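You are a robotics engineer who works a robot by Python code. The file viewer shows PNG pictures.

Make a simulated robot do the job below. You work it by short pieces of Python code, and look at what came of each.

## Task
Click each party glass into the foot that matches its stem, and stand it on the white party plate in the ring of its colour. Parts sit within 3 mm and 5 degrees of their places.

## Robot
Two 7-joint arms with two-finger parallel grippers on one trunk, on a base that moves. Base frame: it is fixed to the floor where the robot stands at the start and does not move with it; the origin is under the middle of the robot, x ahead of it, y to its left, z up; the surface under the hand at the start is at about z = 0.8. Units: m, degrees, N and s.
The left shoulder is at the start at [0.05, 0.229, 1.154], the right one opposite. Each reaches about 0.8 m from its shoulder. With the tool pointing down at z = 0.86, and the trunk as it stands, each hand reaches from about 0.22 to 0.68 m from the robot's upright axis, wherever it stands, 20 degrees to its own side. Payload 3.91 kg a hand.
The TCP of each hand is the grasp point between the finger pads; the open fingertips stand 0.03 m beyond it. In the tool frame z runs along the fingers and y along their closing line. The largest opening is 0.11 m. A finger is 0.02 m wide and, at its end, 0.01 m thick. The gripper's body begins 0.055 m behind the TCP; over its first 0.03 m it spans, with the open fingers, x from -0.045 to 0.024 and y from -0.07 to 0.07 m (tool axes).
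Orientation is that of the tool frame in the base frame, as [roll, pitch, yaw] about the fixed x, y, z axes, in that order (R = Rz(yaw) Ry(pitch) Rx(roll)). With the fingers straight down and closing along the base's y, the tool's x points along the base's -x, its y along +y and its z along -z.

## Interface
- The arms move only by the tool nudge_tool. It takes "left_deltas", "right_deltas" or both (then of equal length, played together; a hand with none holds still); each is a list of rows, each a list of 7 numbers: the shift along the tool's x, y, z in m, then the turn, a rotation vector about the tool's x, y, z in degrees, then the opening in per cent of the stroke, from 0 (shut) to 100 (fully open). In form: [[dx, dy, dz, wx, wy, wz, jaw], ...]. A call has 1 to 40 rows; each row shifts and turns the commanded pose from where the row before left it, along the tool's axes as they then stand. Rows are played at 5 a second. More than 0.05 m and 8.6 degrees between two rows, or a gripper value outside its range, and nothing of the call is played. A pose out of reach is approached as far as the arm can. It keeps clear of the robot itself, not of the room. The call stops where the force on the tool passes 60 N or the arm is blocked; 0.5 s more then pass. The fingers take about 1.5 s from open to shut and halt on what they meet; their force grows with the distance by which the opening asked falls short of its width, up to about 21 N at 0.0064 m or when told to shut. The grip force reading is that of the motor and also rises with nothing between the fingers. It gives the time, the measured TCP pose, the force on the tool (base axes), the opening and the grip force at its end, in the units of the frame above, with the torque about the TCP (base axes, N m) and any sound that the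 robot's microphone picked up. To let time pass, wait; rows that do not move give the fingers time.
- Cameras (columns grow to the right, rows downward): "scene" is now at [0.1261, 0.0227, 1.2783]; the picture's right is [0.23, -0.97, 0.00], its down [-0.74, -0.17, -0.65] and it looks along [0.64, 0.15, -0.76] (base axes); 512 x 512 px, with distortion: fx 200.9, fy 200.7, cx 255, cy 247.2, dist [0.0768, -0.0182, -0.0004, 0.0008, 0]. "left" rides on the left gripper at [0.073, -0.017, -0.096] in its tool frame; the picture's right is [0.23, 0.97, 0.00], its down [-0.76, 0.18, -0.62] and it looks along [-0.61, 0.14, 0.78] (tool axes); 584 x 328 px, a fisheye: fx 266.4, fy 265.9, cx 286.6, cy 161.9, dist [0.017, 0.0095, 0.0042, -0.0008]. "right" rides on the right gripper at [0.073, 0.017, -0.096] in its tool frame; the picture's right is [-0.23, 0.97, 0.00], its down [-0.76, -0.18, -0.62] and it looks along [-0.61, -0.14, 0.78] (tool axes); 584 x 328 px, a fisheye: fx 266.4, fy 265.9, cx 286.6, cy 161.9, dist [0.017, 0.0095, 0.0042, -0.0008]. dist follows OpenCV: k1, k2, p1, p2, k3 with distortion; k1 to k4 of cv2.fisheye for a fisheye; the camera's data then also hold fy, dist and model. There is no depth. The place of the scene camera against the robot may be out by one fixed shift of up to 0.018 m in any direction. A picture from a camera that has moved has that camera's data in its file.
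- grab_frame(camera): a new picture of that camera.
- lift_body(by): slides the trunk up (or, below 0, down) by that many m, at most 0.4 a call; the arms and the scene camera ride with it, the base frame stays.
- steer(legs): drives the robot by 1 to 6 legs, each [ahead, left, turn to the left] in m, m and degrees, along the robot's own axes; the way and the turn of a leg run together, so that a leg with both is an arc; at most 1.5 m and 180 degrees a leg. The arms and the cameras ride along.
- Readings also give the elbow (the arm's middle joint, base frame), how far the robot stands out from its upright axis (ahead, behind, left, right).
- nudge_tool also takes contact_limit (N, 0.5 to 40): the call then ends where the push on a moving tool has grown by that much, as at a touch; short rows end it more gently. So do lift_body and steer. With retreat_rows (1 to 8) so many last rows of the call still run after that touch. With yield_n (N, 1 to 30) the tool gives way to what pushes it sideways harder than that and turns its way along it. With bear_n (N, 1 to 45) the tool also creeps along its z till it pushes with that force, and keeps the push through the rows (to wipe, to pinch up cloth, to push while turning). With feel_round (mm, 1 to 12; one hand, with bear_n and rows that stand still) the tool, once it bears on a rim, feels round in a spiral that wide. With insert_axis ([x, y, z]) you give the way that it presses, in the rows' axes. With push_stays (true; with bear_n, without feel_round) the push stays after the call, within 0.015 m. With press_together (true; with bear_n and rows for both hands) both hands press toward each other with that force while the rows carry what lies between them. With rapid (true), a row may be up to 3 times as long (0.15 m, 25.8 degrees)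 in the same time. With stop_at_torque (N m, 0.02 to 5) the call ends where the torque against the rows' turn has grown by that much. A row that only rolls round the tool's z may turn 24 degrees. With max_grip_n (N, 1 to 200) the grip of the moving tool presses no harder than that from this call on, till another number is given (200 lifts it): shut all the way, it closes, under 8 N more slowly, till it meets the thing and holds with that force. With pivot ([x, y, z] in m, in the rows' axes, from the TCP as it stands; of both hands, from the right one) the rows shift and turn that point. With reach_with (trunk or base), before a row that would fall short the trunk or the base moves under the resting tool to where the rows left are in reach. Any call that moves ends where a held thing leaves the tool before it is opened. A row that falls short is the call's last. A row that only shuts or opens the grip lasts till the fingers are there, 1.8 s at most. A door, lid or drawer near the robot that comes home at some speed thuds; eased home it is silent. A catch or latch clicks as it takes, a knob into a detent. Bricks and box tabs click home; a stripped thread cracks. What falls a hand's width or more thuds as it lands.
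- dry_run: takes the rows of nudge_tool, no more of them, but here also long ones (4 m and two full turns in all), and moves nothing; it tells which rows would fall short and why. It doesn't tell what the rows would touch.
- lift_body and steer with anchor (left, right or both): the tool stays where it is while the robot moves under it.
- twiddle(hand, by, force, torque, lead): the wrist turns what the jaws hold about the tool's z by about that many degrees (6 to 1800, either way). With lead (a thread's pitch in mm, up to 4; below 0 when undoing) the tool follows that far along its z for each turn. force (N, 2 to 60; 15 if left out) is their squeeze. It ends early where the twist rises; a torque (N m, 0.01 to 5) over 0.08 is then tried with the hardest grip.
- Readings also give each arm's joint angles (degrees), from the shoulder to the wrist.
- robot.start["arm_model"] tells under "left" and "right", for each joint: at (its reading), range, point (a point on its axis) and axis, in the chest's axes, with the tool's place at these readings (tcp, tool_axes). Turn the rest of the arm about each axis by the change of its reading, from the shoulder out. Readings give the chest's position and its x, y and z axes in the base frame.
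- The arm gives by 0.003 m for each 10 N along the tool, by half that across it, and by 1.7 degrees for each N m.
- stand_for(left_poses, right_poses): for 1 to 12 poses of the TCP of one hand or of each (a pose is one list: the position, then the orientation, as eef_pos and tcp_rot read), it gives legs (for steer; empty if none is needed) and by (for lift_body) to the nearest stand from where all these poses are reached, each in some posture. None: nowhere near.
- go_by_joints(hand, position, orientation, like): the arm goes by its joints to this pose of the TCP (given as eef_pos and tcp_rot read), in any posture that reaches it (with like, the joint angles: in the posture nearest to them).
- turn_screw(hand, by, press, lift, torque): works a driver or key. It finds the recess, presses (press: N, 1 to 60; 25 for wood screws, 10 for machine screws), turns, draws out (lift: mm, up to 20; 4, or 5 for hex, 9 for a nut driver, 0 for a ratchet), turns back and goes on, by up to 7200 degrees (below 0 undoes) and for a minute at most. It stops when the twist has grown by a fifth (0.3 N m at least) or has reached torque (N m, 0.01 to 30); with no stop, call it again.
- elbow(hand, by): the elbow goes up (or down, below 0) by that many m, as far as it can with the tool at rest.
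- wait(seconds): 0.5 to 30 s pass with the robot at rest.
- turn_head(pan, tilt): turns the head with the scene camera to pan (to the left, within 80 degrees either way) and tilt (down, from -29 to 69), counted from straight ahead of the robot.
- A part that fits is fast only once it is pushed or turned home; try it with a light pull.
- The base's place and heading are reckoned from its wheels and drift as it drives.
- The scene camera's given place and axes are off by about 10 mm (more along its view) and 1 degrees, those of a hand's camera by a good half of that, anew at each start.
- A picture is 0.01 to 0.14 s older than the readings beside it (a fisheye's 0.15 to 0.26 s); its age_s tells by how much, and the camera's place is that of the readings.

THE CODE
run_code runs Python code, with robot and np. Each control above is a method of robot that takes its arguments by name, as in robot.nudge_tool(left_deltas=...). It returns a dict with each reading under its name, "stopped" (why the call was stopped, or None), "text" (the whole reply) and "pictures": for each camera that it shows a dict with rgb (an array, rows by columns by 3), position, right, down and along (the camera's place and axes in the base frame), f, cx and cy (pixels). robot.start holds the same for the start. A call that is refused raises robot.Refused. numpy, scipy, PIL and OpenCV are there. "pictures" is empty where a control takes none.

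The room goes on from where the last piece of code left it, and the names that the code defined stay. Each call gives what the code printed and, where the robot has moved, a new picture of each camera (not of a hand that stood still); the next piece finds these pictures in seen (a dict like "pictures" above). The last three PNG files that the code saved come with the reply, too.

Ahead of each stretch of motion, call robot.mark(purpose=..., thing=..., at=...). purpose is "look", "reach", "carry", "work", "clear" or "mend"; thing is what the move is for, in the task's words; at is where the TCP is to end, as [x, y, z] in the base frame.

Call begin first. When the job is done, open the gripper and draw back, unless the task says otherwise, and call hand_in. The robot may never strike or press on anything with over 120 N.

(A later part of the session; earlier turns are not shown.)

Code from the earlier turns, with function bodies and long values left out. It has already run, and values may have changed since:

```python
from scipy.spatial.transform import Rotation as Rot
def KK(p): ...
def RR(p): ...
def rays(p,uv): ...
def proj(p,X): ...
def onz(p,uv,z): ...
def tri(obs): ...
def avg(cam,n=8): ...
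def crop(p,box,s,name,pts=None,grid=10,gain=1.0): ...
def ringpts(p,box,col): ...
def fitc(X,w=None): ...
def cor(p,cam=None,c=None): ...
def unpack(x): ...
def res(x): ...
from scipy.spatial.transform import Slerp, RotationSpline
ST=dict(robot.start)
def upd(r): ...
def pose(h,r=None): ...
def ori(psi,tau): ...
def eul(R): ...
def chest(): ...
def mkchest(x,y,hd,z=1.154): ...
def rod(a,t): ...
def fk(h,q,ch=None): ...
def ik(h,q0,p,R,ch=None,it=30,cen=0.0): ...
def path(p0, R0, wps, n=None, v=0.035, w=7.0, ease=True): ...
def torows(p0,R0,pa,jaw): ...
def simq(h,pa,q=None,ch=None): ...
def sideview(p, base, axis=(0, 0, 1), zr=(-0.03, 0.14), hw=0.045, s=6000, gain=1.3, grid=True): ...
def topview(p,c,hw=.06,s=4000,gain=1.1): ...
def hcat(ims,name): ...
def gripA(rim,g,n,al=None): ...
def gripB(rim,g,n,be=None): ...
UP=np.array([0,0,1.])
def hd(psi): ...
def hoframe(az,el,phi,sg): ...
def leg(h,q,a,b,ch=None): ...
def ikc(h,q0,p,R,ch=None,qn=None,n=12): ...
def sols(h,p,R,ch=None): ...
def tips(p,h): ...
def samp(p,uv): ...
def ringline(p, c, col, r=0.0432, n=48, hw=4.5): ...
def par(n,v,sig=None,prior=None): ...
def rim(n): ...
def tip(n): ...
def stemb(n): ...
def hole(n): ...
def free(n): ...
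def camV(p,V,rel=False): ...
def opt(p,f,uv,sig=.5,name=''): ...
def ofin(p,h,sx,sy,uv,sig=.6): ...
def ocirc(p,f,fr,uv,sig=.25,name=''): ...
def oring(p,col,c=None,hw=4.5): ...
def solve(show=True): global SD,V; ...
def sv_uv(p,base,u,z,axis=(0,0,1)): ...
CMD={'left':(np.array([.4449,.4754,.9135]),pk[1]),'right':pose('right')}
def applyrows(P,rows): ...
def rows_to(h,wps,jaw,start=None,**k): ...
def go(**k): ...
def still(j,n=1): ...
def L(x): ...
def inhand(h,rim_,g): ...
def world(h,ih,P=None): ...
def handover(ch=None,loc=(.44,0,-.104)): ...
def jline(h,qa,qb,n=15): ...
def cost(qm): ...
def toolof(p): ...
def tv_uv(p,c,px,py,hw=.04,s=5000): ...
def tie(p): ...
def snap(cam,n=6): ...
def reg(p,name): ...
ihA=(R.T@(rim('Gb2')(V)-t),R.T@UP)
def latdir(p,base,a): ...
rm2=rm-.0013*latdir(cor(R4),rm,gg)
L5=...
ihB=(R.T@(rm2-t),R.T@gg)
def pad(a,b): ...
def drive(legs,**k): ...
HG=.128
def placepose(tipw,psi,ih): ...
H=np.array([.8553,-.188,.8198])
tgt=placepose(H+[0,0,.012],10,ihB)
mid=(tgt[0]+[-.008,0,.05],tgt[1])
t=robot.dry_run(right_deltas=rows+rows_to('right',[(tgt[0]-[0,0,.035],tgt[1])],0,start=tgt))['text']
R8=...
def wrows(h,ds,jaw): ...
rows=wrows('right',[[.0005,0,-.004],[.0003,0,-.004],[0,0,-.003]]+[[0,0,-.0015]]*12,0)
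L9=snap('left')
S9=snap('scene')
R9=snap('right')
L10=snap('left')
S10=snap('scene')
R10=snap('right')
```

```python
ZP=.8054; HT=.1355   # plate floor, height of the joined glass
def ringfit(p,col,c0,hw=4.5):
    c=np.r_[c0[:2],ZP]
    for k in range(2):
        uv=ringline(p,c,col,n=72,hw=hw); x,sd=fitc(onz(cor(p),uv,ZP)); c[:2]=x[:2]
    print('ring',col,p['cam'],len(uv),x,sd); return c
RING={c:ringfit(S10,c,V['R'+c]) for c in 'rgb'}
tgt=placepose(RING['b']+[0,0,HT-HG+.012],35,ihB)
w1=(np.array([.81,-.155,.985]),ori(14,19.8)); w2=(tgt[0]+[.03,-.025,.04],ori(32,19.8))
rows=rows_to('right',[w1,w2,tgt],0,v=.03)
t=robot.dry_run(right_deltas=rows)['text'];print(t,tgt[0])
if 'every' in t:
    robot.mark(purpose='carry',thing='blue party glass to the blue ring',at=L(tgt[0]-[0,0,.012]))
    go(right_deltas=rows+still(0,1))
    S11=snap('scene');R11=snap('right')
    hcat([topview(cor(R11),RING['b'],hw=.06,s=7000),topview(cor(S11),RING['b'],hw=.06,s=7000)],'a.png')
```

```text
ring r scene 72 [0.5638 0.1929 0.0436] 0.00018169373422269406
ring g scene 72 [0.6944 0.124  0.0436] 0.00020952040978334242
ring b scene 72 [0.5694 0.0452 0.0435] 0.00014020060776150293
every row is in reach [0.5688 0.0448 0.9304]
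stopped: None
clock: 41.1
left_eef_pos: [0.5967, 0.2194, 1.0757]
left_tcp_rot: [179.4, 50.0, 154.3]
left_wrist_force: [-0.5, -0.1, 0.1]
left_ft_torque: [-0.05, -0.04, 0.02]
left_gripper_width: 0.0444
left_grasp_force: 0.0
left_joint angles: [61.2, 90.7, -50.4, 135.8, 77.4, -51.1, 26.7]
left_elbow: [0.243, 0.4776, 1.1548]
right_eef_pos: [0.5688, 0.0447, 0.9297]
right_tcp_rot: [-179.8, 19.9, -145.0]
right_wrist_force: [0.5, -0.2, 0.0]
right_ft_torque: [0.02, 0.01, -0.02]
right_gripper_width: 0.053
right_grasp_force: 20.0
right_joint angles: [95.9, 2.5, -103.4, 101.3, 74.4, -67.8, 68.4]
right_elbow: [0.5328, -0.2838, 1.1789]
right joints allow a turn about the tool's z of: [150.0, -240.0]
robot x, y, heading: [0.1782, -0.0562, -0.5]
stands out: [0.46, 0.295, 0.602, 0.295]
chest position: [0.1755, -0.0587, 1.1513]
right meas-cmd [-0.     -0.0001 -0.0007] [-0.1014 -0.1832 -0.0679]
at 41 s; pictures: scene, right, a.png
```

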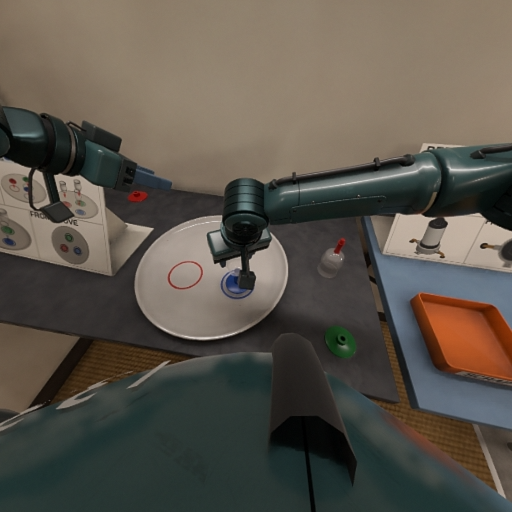

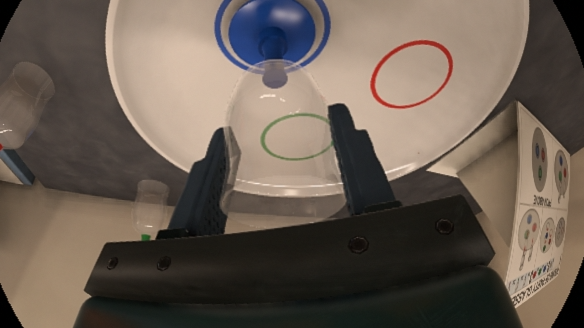

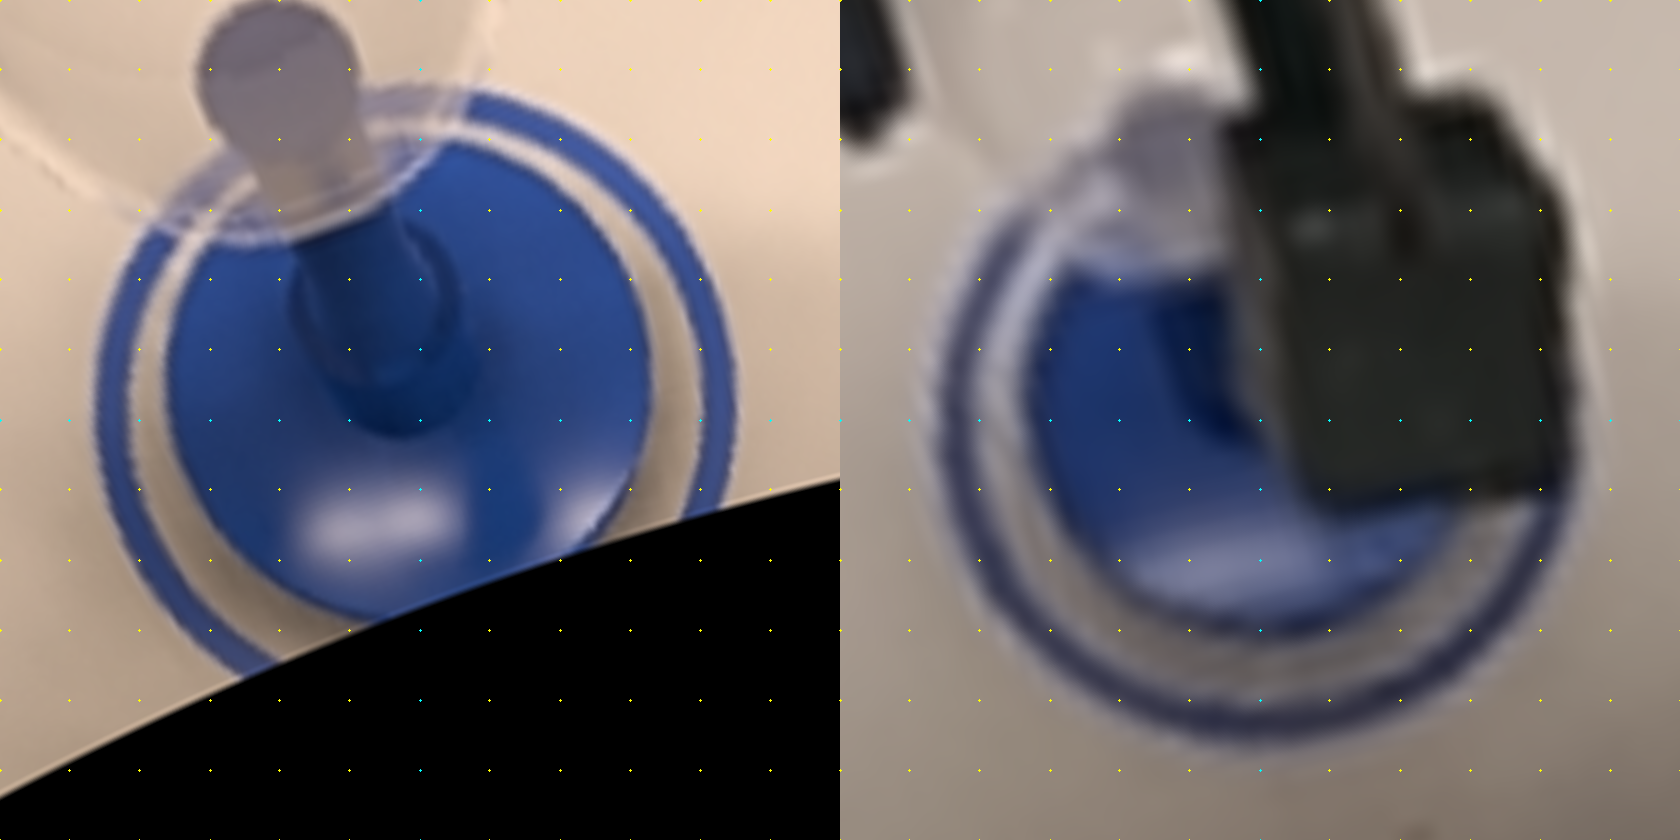

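```python
def radial(p,c,r0,r1,n=90,step=.0002):
    rs=np.arange(r0,r1,step);ts=np.linspace(0,2*np.pi,n,endpoint=False)
    X=np.array(c)+rs[None,:,None]*np.stack([np.cos(ts),np.sin(ts),0*ts],-1)[:,None,:]
    uv=proj(cor(p),X.reshape(-1,3));v=samp(p,uv).reshape(n,len(rs),3)
    ok=((uv[:,1]>1)&(uv[:,1]<p['rgb'].shape[0]-2)).reshape(n,-1).all(1)
    return rs,X,v,ok
def edgepts(p,c,r0,r1,ch,sign,minstep=55):
    rs,X,v,ok=radial(p,c,r0,r1);out=[]
    for i in np.nonzero(ok)[0]:
        y=sign*v[i,:,ch];g=np.gradient(y);k=np.argmax(g);a,b=max(k-7,0),min(k+7,len(y)-1)
        if k<3 or k>len(y)-4 or y[b]-y[a]<minstep: continue
        w=np.clip(g[a:b+1]-.2*g[k],0,None);out.append((X[i,a:b+1]*w[:,None]).sum(0)/w.sum())
    return np.array(out)
def rfit(X):
    x,sd=fitc(X)
    for th in(.0015,.0007):
        m=np.abs(np.linalg.norm(X[:,:2]-x[:2],axis=1)-x[2])<th;x,sd=fitc(X[m])
    return x,round(sd,5),m.sum()
def footring(p,col,c,h):
    ch={'r':1,'g':0,'b':0}[col]
    ro=rfit(edgepts(p,c,.041,.052,ch,1));ri=rfit(edgepts(p,np.r_[ro[0][:2],c[2]],.0385,.0435,ch,-1,40))
    f=rfit(edgepts(p,c+[0,0,h+.001],.028,.0375,ch,1))
    off=f[0][:2]-(ro[0][:2]+ri[0][:2])/2
    print(p['cam'],'ring',ro,ri,'foot',f,'foot-ring',off);return off
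for h in(.008,.009,.01): footring(R11,'b',RING['b'],h)
# foot radius while it stood on the table
for p in(R8,R9):
    rs,X,v,ok=radial(p,[.8553,-.1876,.8014],.028,.039);q=dict(p);q['rgbf']=np.repeat((p['rgbf'][...,0]-p['rgbf'][...,2])[...,None],3,-1)
    print(rfit(edgepts(q,[.8553,-.1876,.8014],.028,.039,0,1,30)))
```

```text
right ring (array([0.5714, 0.0459, 0.0459]), np.float64(9e-05), np.int64(45)) (array([0.5714, 0.0459, 0.0411]), np.float64(0.00011), np.int64(52)) foot (array([0.5704, 0.0448, 0.0332]), np.float64(0.00013), np.int64(52)) foot-ring [-0.001  -0.0011]
right ring (array([0.5714, 0.0459, 0.0459]), np.float64(9e-05), np.int64(45)) (array([0.5714, 0.0459, 0.0411]), np.float64(0.00011), np.int64(52)) foot (array([0.5699, 0.0445, 0.033 ]), np.float64(0.00011), np.int64(50)) foot-ring [-0.0015 -0.0013]
right ring (array([0.5714, 0.0459, 0.0459]), np.float64(9e-05), np.int64(45)) (array([0.5714, 0.0459, 0.0411]), np.float64(0.00011), np.int64(52)) foot (array([0.5693, 0.0443, 0.0328]), np.float64(0.00011), np.int64(52)) foot-ring [-0.0021 -0.0016]
(array([ 0.856 , -0.1876,  0.0332]), np.float64(9e-05), np.int64(54))
(array([ 0.8561, -0.1876,  0.0333]), np.float64(0.00014), np.int64(55))
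at 41 s; pictures: none, as the robot has not moved
```

```python
robot.mark(purpose='carry',thing='blue party glass to the blue ring',at=L(CMD['right'][0]+[.001,.001,-.009]))
r=go(right_deltas=wrows('right',[[.0006,.0006,-.003],[.0005,.0005,-.003],[0,0,-.002],[0,0,-.0012],[0,0,-.001]],0),contact_limit=4)
S12=snap('scene');R12=snap('right')
footring(R12,'b',RING['b'],0)
hcat([topview(cor(R12),RING['b'],hw=.06,s=6000),topview(cor(S12),RING['b'],hw=.06,s=6000)],'a.png')
```

```text
stopped: stopped in row 5 (right hand): the force on the tool changed by as much as was asked; the commanded pose now lies on the row's line, as far along as the tool got
clock: 42.8
left_eef_pos: [0.5965, 0.2193, 1.0754]
left_tcp_rot: [179.5, 49.8, 154.0]
left_wrist_force: [0.0, -0.2, -1.2]
left_ft_torque: [0.01, 0.01, 0.01]
left_gripper_width: 0.0444
left_grasp_force: 0.0
left_joint angles: [61.1, 90.7, -50.4, 135.9, 77.4, -51.1, 26.7]
left_elbow: [0.243, 0.4776, 1.1548]
right_eef_pos: [0.569, 0.0462, 0.9217]
right_tcp_rot: [-179.8, 19.9, -145.0]
right_wrist_force: [-0.4, 0.5, 0.6]
right_ft_torque: [-0.01, -0.05, -0.01]
right_gripper_width: 0.053
right_grasp_force: 20.4
right_joint angles: [95.1, 2.1, -103.9, 100.9, 73.5, -67.4, 68.7]
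right_elbow: [0.535, -0.2817, 1.1743]
right joints allow a turn about the tool's z of: [150.0, -240.0]
robot x, y, heading: [0.1782, -0.0562, -0.5]
stands out: [0.46, 0.295, 0.602, 0.295]
chest position: [0.1754, -0.0587, 1.1513]
stopped in row 5 (right hand): the force on the tool changed by as much as was asked; the commanded pose now lies on the row's line, as far along as the tool got
right meas-cmd [-0.0009  0.0003  0.0015] [-0.1014 -0.1832 -0.0679]
right ring (array([0.5712, 0.0465, 0.0461]), np.float64(7e-05), np.int64(47)) (array([0.5712, 0.0465, 0.0413]), np.float64(9e-05), np.int64(56)) foot (array([0.5705, 0.0466, 0.0333]), np.float64(0.00015), np.int64(55)) foot-ring [-0.0007  0.0001]
at 43 s; pictures: scene, right, a.png
```

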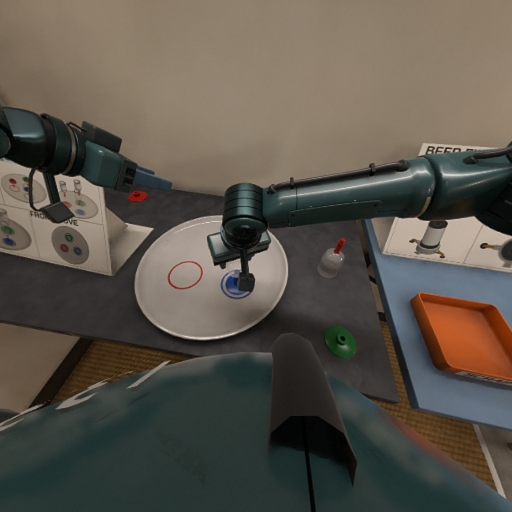

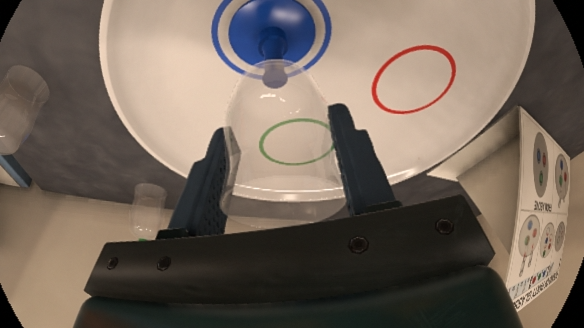

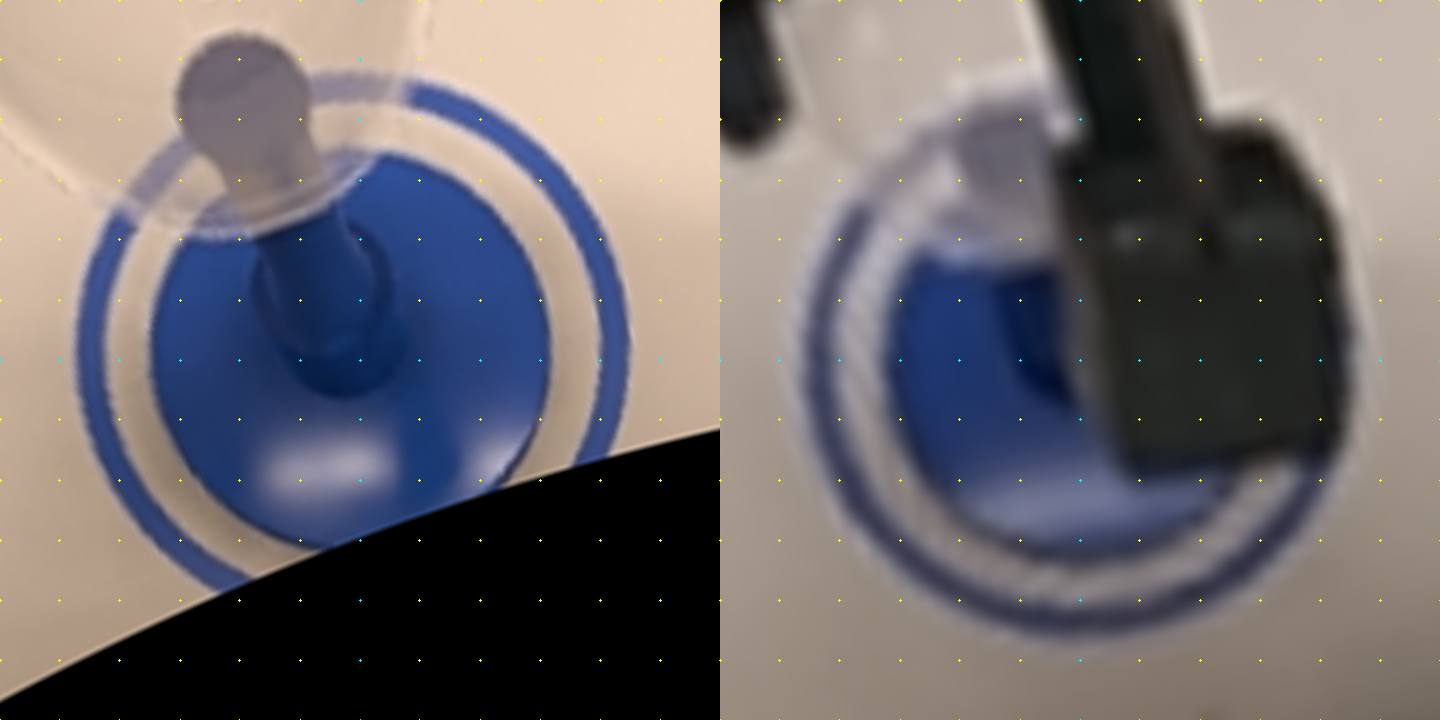

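```python
def handsph(h,P,jaw):
    t,R=P;w=jaw/100*.055;s=[]
    for y in(-1,1):
        for z in(.022,.01,-.005,-.02,-.04): s.append([0,y*(w+.007),z,.012])
    for y in(-.05,-.025,0,.025,.05):
        for x in(-.027,.006):
            for z in(-.073,-.1): s.append([x,y,z,.023])
    s+=[[0,0,-.14,.04],[0,0,-.19,.048],[.083,.019*(1 if h=='right' else -1),-.108,.028],[.05,0,-.135,.02]]
    s=np.array(s);return np.c_[t+s[:,:3]@R.T,s[:,3]]
def glasssph(rm,g,foot=False):
    s=[np.r_[rm+g*a,r] for a,r in((.008,.03),(.03,.028),(.055,.027),(.09,.008),(.105,.008),(.122,.007))]
    if foot:
        for a in range(8): s.append(np.r_[rm+g*.131+.027*hd(45*a),.007])
    return np.array(s)
def armsph(h,q,ch=None):
    pts=fk(h,q,ch)[2];return np.array([np.r_[pts[3]+(pts[5]-pts[3])*a,.055-.01*a] for a in np.linspace(0,1,8)]+[np.r_[pts[3]+(pts[1]-pts[3])*a,.055] for a in(.25,.5)])
OB={'Gr':(.677,-.193,.928),'Gg':(.886,-.053,.928),'Pb':(.57,.045,.941)}
def envclear(S,skip=()):
    o={};c,r=S[:,:3],S[:,3]
    for k,(x,y,z) in OB.items():
        if k in skip: continue
        o[k]=(np.hypot(np.maximum(np.hypot(c[:,0]-x,c[:,1]-y)-.03,0),np.maximum(c[:,2]-z,0))-r).min()
    a=np.array([.519,.373,.8]);u=np.array([.152,0,.266]);s=np.clip((c-a)@u/(u@u),0,1);Q=a+s[:,None]*u;Q[:,1]=np.clip(c[:,1],.373,.8)
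    o['card']=(np.linalg.norm(c-Q,axis=1)-r).min()
    o['wall']=(.951-.048*c[:,1]-c[:,0]-r).min()
    k=min(o,key=o.get);return round(o[k],3),k
def ssd(A,B): return round((np.linalg.norm(A[:,None,:3]-B[None,:,:3],axis=-1)-A[:,None,3]-B[None,:,3]).min(),3)
def check(rl,rr,holdL=None,holdR=None,skip=(),foot=False,ch=None,start=None,q=None):
    P=dict(start or CMD);q=dict(q or {h:np.array(ST[h+'_joint angles']) for h in P});n=max(len(rl or[]),len(rr or[]));res={'left':(9,),'right':(9,),'hh':(9,)};em=0
    for i in range(n):
        S={}
        for h,rows,ho in(('left',rl,holdL),('right',rr,holdR)):
            jaw=ST[h+'_gripper_width']/.0011
            if rows:
                P[h]=applyrows(P[h],rows[i:i+1]);q[h],e=ik(h,q[h],*P[h],ch);em=max(em,e)
                if rows[i][6]>0: jaw=rows[i][6]
            S[h]=np.r_[handsph(h,P[h],jaw),armsph(h,q[h],ch)]
            if ho is not None: S[h]=np.r_[S[h],glasssph(*world(h,ho,P[h]),foot)]
            res[h]=min(res[h],envclear(S[h],skip)+(i,))
        res['hh']=min(res['hh'],(ssd(S['left'],S['right']),i))
    print(res,round(em,4),{h:q[h].round() for h in q});return P,q
print('green glass from right cam',rfit(edgepts(R9,[.886,-.053,.8004],.022,.033,0,-1,6)))
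HLOC=(.445,.0,-.09)
A,B,g,nB=handover(loc=HLOC); Bpre=(B[0]-.075*B[1][:,2],B[1])
upR=(CMD['right'][0]+[-.008,-.006,.08],CMD['right'][1])
rr_=still(80,2)+rows_to('right',[upR,Bpre],80)
rimg=np.array([.886,-.0525,.8004])
pk=gripA(rimg,UP,hd(-20));pre=(pk[0]-.06*pk[1][:,2],pk[1])
w1=(pre[0]+[-.07,.045,.06],pk[1])
rl=still(40,11)+rows_to('left',[w1,pre],40)
rl,rr_=pad(rl,rr_)
print(robot.dry_run(left_deltas=rl,right_deltas=rr_)['text'],len(rl))
P,q=check(rl,rr_,skip=('Pb',));check(rl,None)
up=(pk[0]+[-.01,.003,.05],pk[1])
r2=rows_to('left',[up,A],0,start=pk);P['left']=pk
check(r2,still(80,len(r2)),holdL=ihA,skip=('Gg',),start=P,q=q)
```

```text
green glass from right cam (array([ 0.8875, -0.0502,  0.0286]), np.float64(0.0003), np.int64(64))
every row is in reach 24
{'left': (np.float64(0.011), 'Gg', 23), 'right': (np.float64(0.132), 'Gr', 15), 'hh': (np.float64(0.077), 4)} 0.0 {'left': array([ 69.,  16., -68.,  74.,  41., -62.,  37.]), 'right': array([ 87.,  59., -72., 122., 106., -47.,  66.])}
{'left': (np.float64(0.011), 'Gg', 23), 'right': (np.float64(-0.01), 'Pb', 0), 'hh': (np.float64(0.003), 17)} 0.0 {'left': array([ 69.,  16., -68.,  74.,  41., -62.,  37.]), 'right': array([  95.,    2., -104.,  101.,   74.,  -67.,   69.])}
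{'left': (np.float64(0.042), 'wall', 0), 'right': (np.float64(0.132), 'Gr', 0), 'hh': (np.float64(0.017), 21)} 0.0 {'left': array([ 27.,  27., -18., 110.,  99., -68., 133.]), 'right': array([ 87.,  59., -72., 122., 106., -47.,  66.])}
at 43 s; pictures: scene
```

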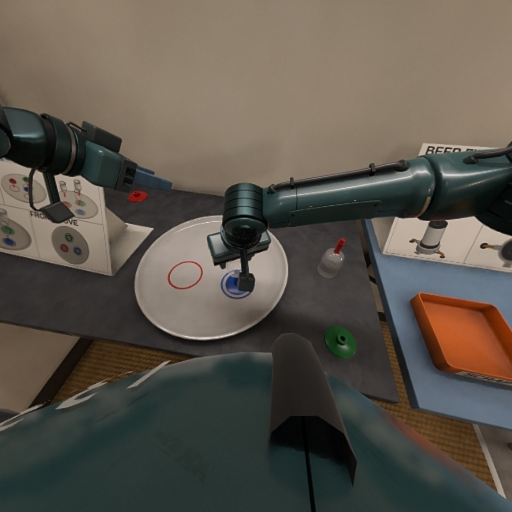

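```python
P=CMD['right'];o=[]
for r_ in rr_:
    P=applyrows(P,[r_]);o.append(float(envclear(handsph('right',P,80))[0]))
print(o)
if min(o[5:])>.015:
    robot.mark(purpose='clear',thing='blue party glass',at=L(upR[0]))
    go(right_deltas=still(80,2)+rows_to('right',[upR],80))
    rr_=rows_to('right',[Bpre],80); rl=still(40,5)+rows_to('left',[w1,pre],40); rl,rr_=pad(rl,rr_)
    check(rl,rr_)
    t=robot.dry_run(left_deltas=rl,right_deltas=rr_)['text'];print(t)
    if 'every' in t:
        robot.mark(purpose='reach',thing='green party glass',at=L(pk[0]))
        go(left_deltas=rl,right_deltas=rr_)
    L13=snap('left');S13=snap('scene');R13=snap('right')
    hcat([sideview(cor(p),rimg) for p in(L13,S13)]+[topview(cor(L13),rimg)],'a.png')
    hcat([topview(cor(R13),RING['b'],hw=.06,s=6000),topview(cor(S13),RING['b'],hw=.06,s=6000)],'b.png')
```

```text
[0.007, 0.007, 0.007, 0.006, 0.023, 0.04, 0.055, 0.071, 0.087, 0.104, 0.121, 0.139, 0.149, 0.14, 0.135, 0.132, 0.132, 0.132, 0.132, 0.132, 0.132, 0.132, 0.132, 0.132]
stopped: None
clock: 45.0
left_eef_pos: [0.5965, 0.2193, 1.0754]
left_tcp_rot: [179.5, 49.8, 154.0]
left_wrist_force: [0.2, 0.3, 0.9]
left_ft_torque: [-0.02, 0.0, 0.01]
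left_gripper_width: 0.0444
left_grasp_force: 0.1
left_joint angles: [61.1, 90.7, -50.4, 135.9, 77.4, -51.1, 26.7]
left_elbow: [0.243, 0.4776, 1.1548]
right_eef_pos: [0.5604, 0.0401, 0.9999]
right_tcp_rot: [-179.8, 19.9, -145.0]
right_wrist_force: [-0.5, 0.0, -0.4]
right_ft_torque: [0.0, 0.04, 0.01]
right_gripper_width: 0.0878
right_grasp_force: 0.0
right_joint angles: [101.8, 4.5, -95.5, 104.1, 82.0, -74.4, 66.8]
right_elbow: [0.5275, -0.294, 1.2155]
right joints allow a turn about the tool's z of: [120.0, -240.0]
robot x, y, heading: [0.1782, -0.0562, -0.5]
stands out: [0.46, 0.295, 0.602, 0.295]
chest position: [0.1754, -0.0587, 1.1513]
right meas-cmd [-0.0006 -0.0001 -0.0018] [-0.  0.  0.]
{'left': (np.float64(0.011), 'Gg', 17), 'right': (np.float64(0.037), 'Pb', 0), 'hh': (np.float64(0.082), 0)} 0.0 {'left': array([ 69.,  16., -68.,  74.,  41., -62.,  37.]), 'right': array([ 88.,  59., -73., 122., 106., -46.,  66.])}
every row is in reach
stopped: None
clock: 49.0
left_eef_pos: [0.8307, -0.0366, 0.956]
left_tcp_rot: [179.2, 45.2, 159.1]
left_wrist_force: [-0.2, 0.7, 0.5]
left_ft_torque: [0.0, 0.0, 0.01]
left_gripper_width: 0.0444
left_grasp_force: 0.0
left_joint angles: [68.7, 16.2, -67.5, 75.2, 39.7, -62.1, 37.1]
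left_elbow: [0.5114, 0.2358, 1.0492]
right_eef_pos: [0.6006, -0.1455, 1.1175]
right_tcp_rot: [123.4, 11.1, 168.2]
right_wrist_force: [0.1, 0.4, 0.0]
right_ft_torque: [-0.03, -0.01, 0.0]
right_gripper_width: 0.0878
right_grasp_force: 0.1
right_joint angles: [87.6, 59.5, -73.3, 122.0, 106.4, -46.3, 65.8]
right_elbow: [0.3967, -0.5487, 1.151]
left joints allow a turn about the tool's z of: [250.0, -180.0]
right joints allow a turn about the tool's z of: [110.0, -240.0]
robot x, y, heading: [0.1782, -0.0562, -0.5]
stands out: [0.693, 0.295, 0.37, 0.552]
chest position: [0.1755, -0.0587, 1.1511]
left meas-cmd [-0.0041 -0.0027 -0.0008] [ 0.4592 -0.3847 -0.3333]
right meas-cmd [-0.0009 -0.0022 -0.0003] [-0.0102  0.2258  0.0602]
at 49 s; pictures: scene, right, left, a.png, b.png
```

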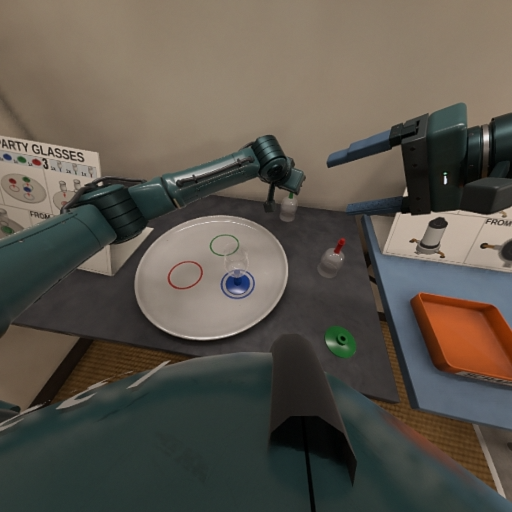

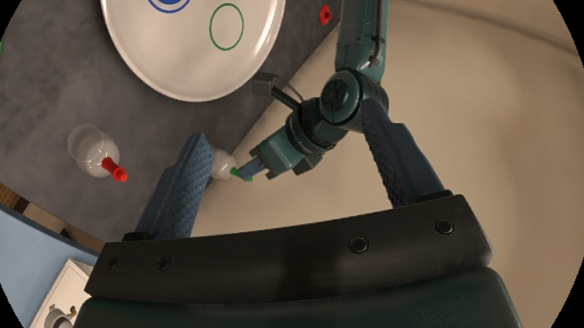

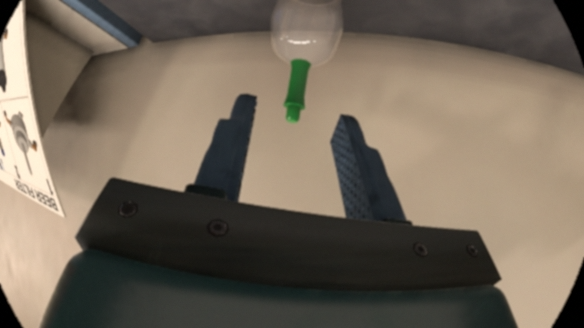

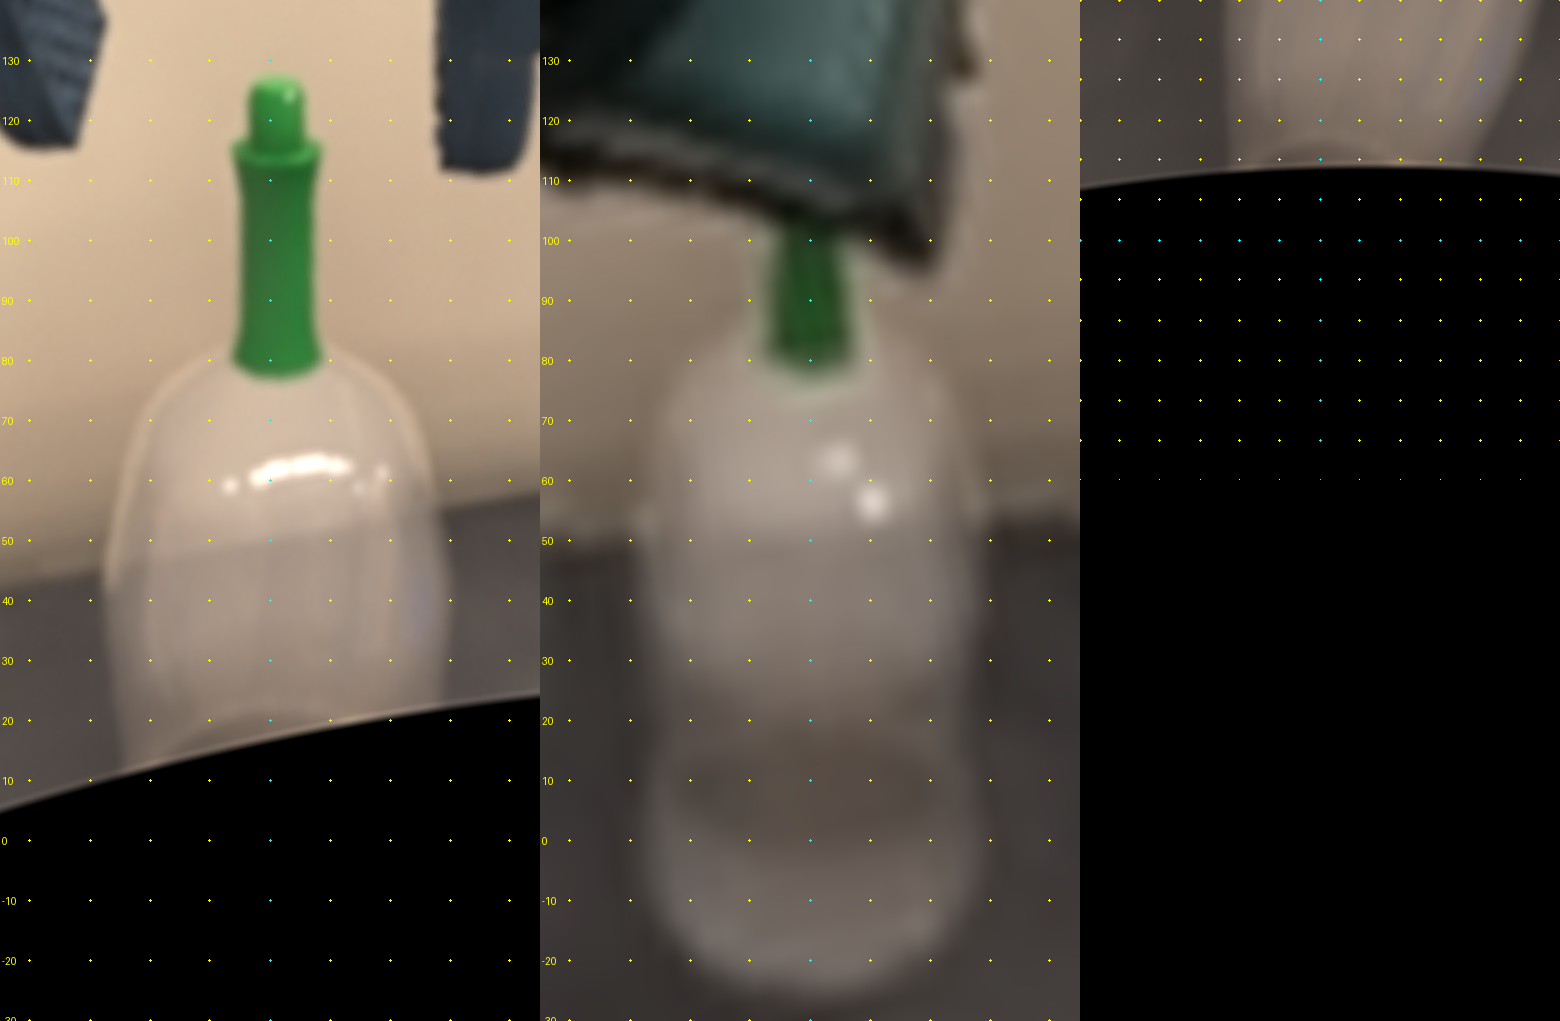

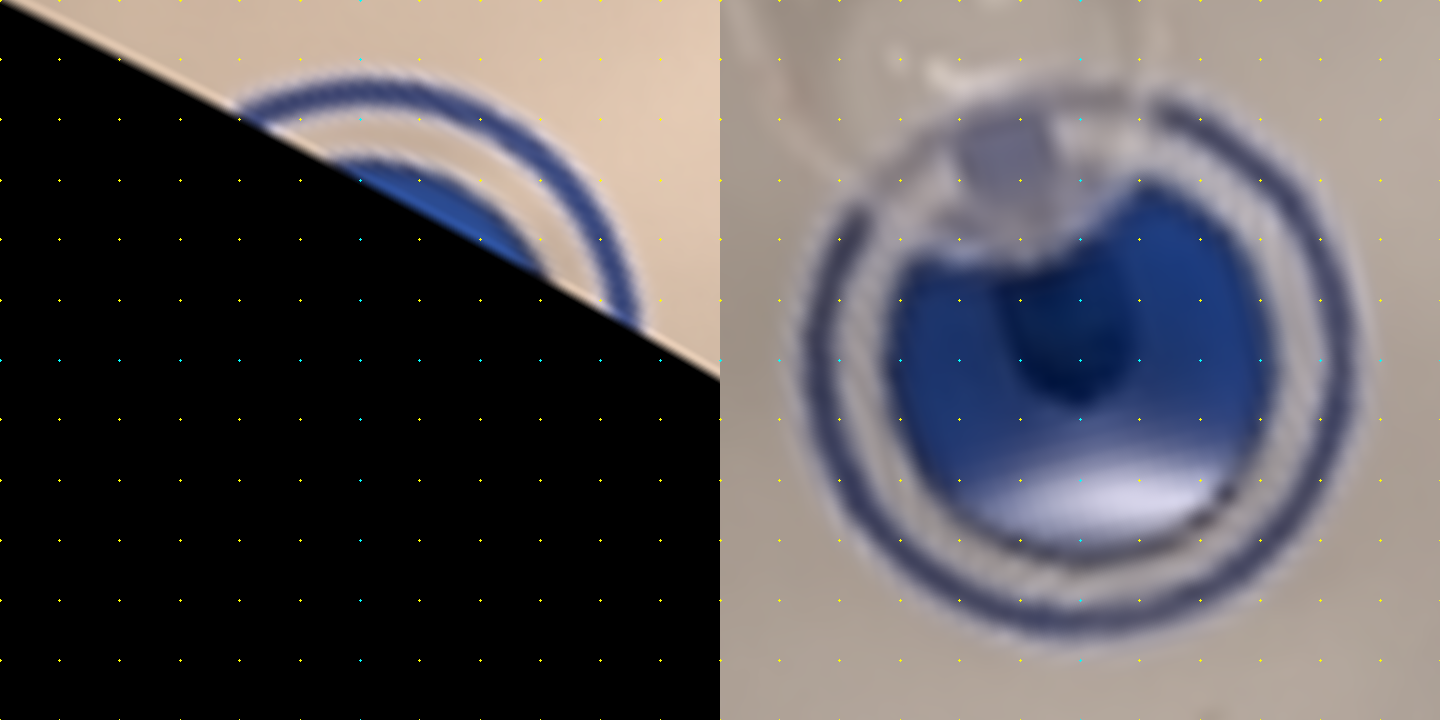

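```python
rimg2=rimg+.0012*latdir(cor(L13),rimg,UP)-.0015*hd(-20)-[0,0,.001]
CMD['left']=tuple(a.copy() for a in L13['tool']['left'])
pk=gripA(rimg2,UP,hd(-20.5))
rows=rows_to('left',[pk],40,v=.02)
robot.mark(purpose='reach',thing='green party glass',at=L(pk[0]))
go(left_deltas=rows)
L14=snap('left')
def stemcheck(p,rm,col):
    im=np.array(sideview(cor(p),rm,zr=(.09,.11),hw=.02,s=5000,gain=1,grid=False)).astype(float)
    i='rgb'.index(col);m=im[...,i]>1.35*np.delete(im,i,-1).max(-1)+(15 if col=='r' else 0)
    return (np.nonzero(m)[1].mean()/5000-.02 if m.sum()>1000 else 9),m.sum()
o=stemcheck(L14,rimg2,'g');print(o,inhand('left',rimg2,UP))
if abs(o[0])<.003:
    go(left_deltas=still(0,1))
L15=snap('left');S15=snap('scene');R15=snap('right')
hcat([sideview(cor(p),rimg2) for p in(L14,L15,R15)],'a.png')
```

```text
stopped: None
clock: 50.7
left_eef_pos: [0.8725, -0.0464, 0.9152]
left_tcp_rot: [-179.8, 44.9, 159.8]
left_wrist_force: [1.0, 0.3, 0.9]
left_ft_torque: [-0.02, 0.0, -0.04]
left_gripper_width: 0.0444
left_grasp_force: 0.1
left_joint angles: [68.9, 8.3, -69.1, 56.0, 42.3, -51.4, 30.3]
left_elbow: [0.5182, 0.1974, 1.048]
right_eef_pos: [0.6005, -0.1455, 1.1174]
right_tcp_rot: [123.4, 11.1, 168.2]
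right_wrist_force: [0.6, 0.4, 1.2]
right_ft_torque: [-0.03, -0.04, 0.03]
right_gripper_width: 0.0878
right_grasp_force: 0.0
right_joint angles: [87.6, 59.5, -73.3, 122.0, 106.4, -46.3, 65.7]
right_elbow: [0.3967, -0.5487, 1.151]
left joints allow a turn about the tool's z of: [220.0, -180.0]
robot x, y, heading: [0.1782, -0.0562, -0.5]
stands out: [0.735, 0.295, 0.328, 0.552]
chest position: [0.1754, -0.0587, 1.1514]
left meas-cmd [-0.0006  0.0025  0.0018] [-0.0979  0.143   0.1587]
(np.float64(-0.0020593170007423903), np.int64(5388)) (array([ 0.0722, -0.0019,  0.0915]), array([-0.7059, -0.0025, -0.7083]))
stopped: None
clock: 51.4
left_eef_pos: [0.8726, -0.0466, 0.9149]
left_tcp_rot: [-179.8, 44.9, 159.8]
left_wrist_force: [-0.6, 0.4, -0.1]
left_mean force: [-0.26, 0.0, -0.01]
left_ft_torque: [0.02, 0.01, 0.01]
left_gripper_width: 0.0129
left_grasp_force: 21.2
left_joint angles: [68.9, 8.3, -69.1, 56.0, 42.3, -51.3, 30.3]
left_elbow: [0.5162, 0.1932, 1.0464]
right_eef_pos: [0.6006, -0.1456, 1.1174]
right_tcp_rot: [123.4, 11.1, 168.2]
right_wrist_force: [0.0, 0.3, -0.2]
right_mean force: [0.17, -0.15, 0.02]
right_ft_torque: [0.06, -0.02, 0.01]
right_gripper_width: 0.0878
right_grasp_force: 0.1
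right_joint angles: [87.6, 59.5, -73.3, 122.0, 106.4, -46.3, 65.7]
right_elbow: [0.3967, -0.5487, 1.151]
left joints allow a turn about the tool's z of: [220.0, -180.0]
robot x, y, heading: [0.1782, -0.0562, -0.5]
stands out: [0.729, 0.295, 0.328, 0.552]
chest position: [0.1755, -0.0587, 1.1513]
left meas-cmd [-0.0005  0.0023  0.0015] [-0.0979  0.143   0.1587]
at 51 s; pictures: scene, left, a.png
```

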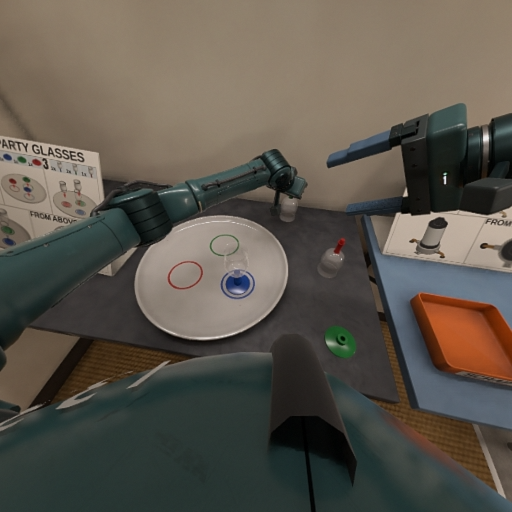

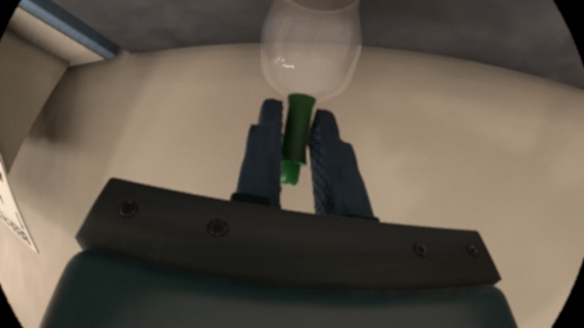

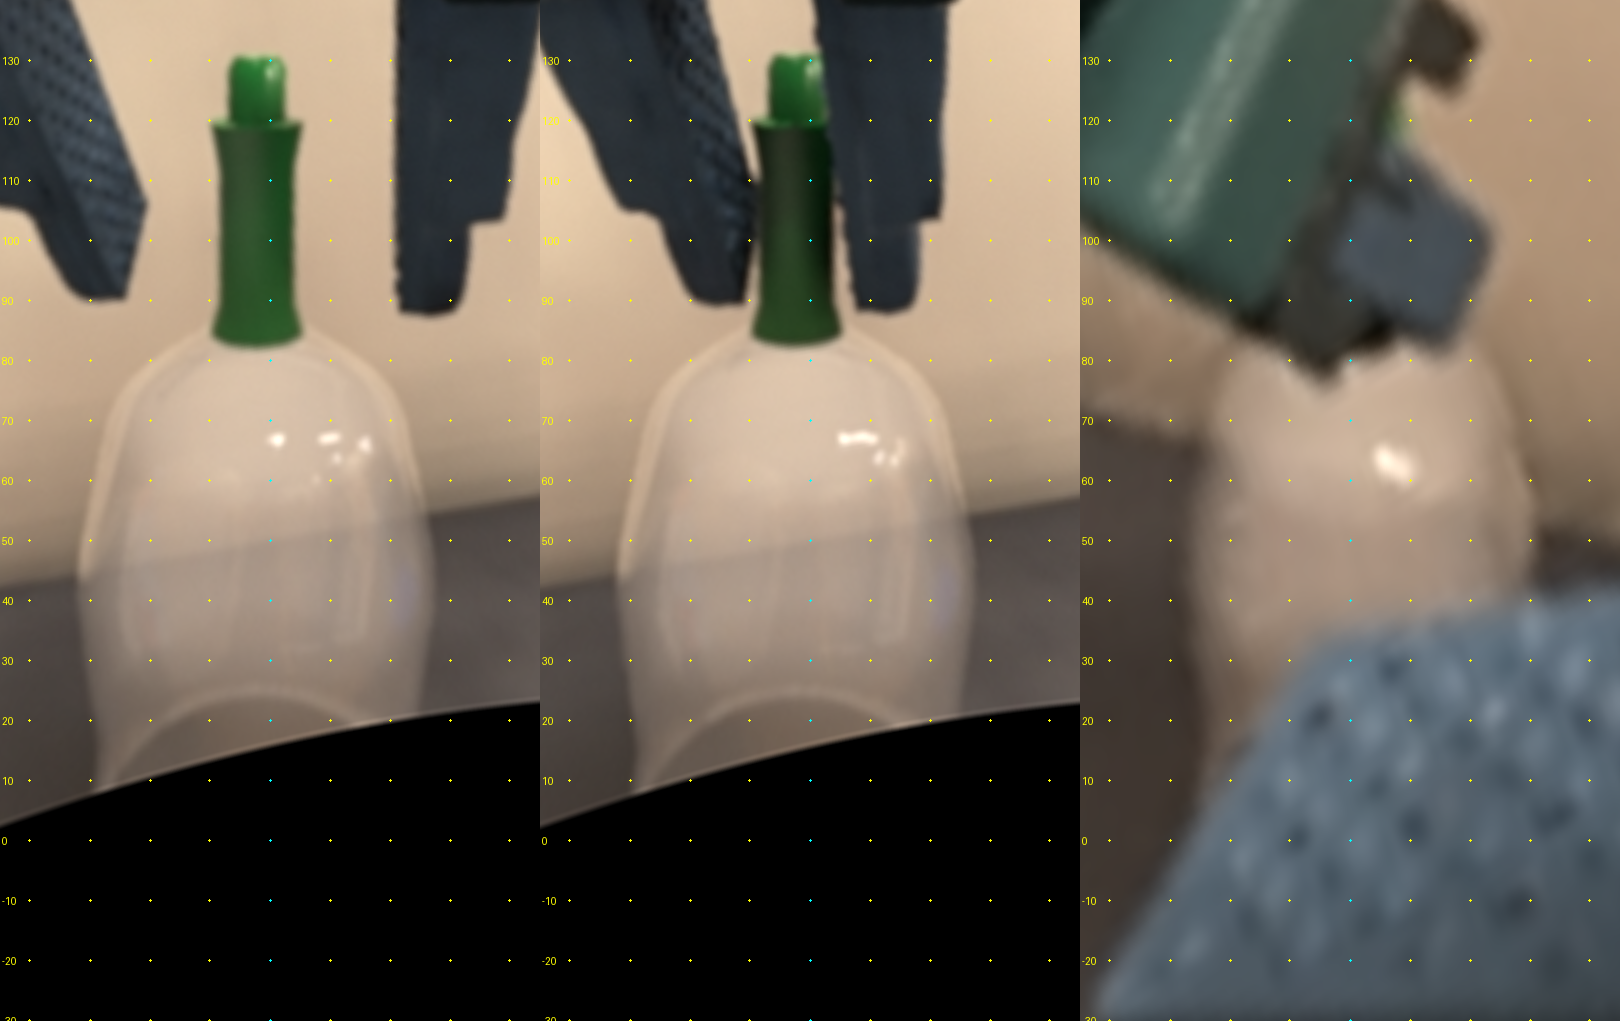

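```python
t,R=L5['tool']['left']; ihA=(R.T@(rm2-t),ihA[1]); print(ihA)
CMD['left']=(pose('left')[0],CMD['left'][1])
up=(CMD['left'][0]+[-.01,.003,.05],CMD['left'][1])
w=(A[0]+[.05,.025,-.015],Slerp([0,1],Rot.from_matrix([up[1],A[1]]))(.8).as_matrix())
rl=rows_to('left',[up,w,A],0)+still(0,1)
check(rl,None,holdL=ihA,skip=('Gg',))
t=robot.dry_run(left_deltas=rl)['text'];print(t,len(rl))
if 'every' in t:
    robot.mark(purpose='carry',thing='green party glass',at=L(A[0]))
    go(left_deltas=rl); del OB['Gg']
    L16=snap('left');S16=snap('scene');R16=snap('right')
    rm,gg=world('left',ihA,L16['tool']['left'])
    hcat([sideview(cor(p),rm,gg,gain=1.2) for p in(L16,R16,S16)],'a.png')
```

```text
(array([0.0711, 0.0001, 0.0887]), array([-0.7058, -0.003 , -0.7084]))
{'left': (np.float64(0.041), 'wall', 0), 'right': (np.float64(0.132), 'Gr', 0), 'hh': (np.float64(0.023), 25)} 0.0 {'left': array([ 29.,  31., -22., 110., 103., -64., 132.]), 'right': array([ 88.,  60., -73., 122., 106., -46.,  66.])}
every row is in reach 27
stopped: None
clock: 57.1
left_eef_pos: [0.6174, -0.0029, 1.0343]
left_tcp_rot: [178.6, -79.9, -83.9]
left_wrist_force: [0.4, -0.6, 0.2]
left_ft_torque: [-0.02, 0.0, 0.03]
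left_gripper_width: 0.0123
left_grasp_force: 21.6
left_joint angles: [29.5, 31.0, -22.8, 109.6, 102.9, -63.5, 132.5]
left_elbow: [0.3762, 0.3208, 0.9253]
right_eef_pos: [0.6006, -0.1455, 1.1174]
right_tcp_rot: [123.4, 11.1, 168.2]
right_wrist_force: [-0.6, -0.2, 0.0]
right_ft_torque: [0.02, -0.02, -0.02]
right_gripper_width: 0.0878
right_grasp_force: 0.0
right_joint angles: [87.6, 59.5, -73.3, 122.0, 106.4, -46.3, 65.7]
right_elbow: [0.3967, -0.5487, 1.151]
left joints allow a turn about the tool's z of: [300.0, -40.0]
robot x, y, heading: [0.1782, -0.0562, -0.5]
stands out: [0.493, 0.295, 0.453, 0.552]
chest position: [0.1755, -0.0587, 1.1511]
left meas-cmd [ 0.0019 -0.0012 -0.0002] [ 0.0765  0.2584 -0.0092]
at 57 s; pictures: scene, left, a.png
```

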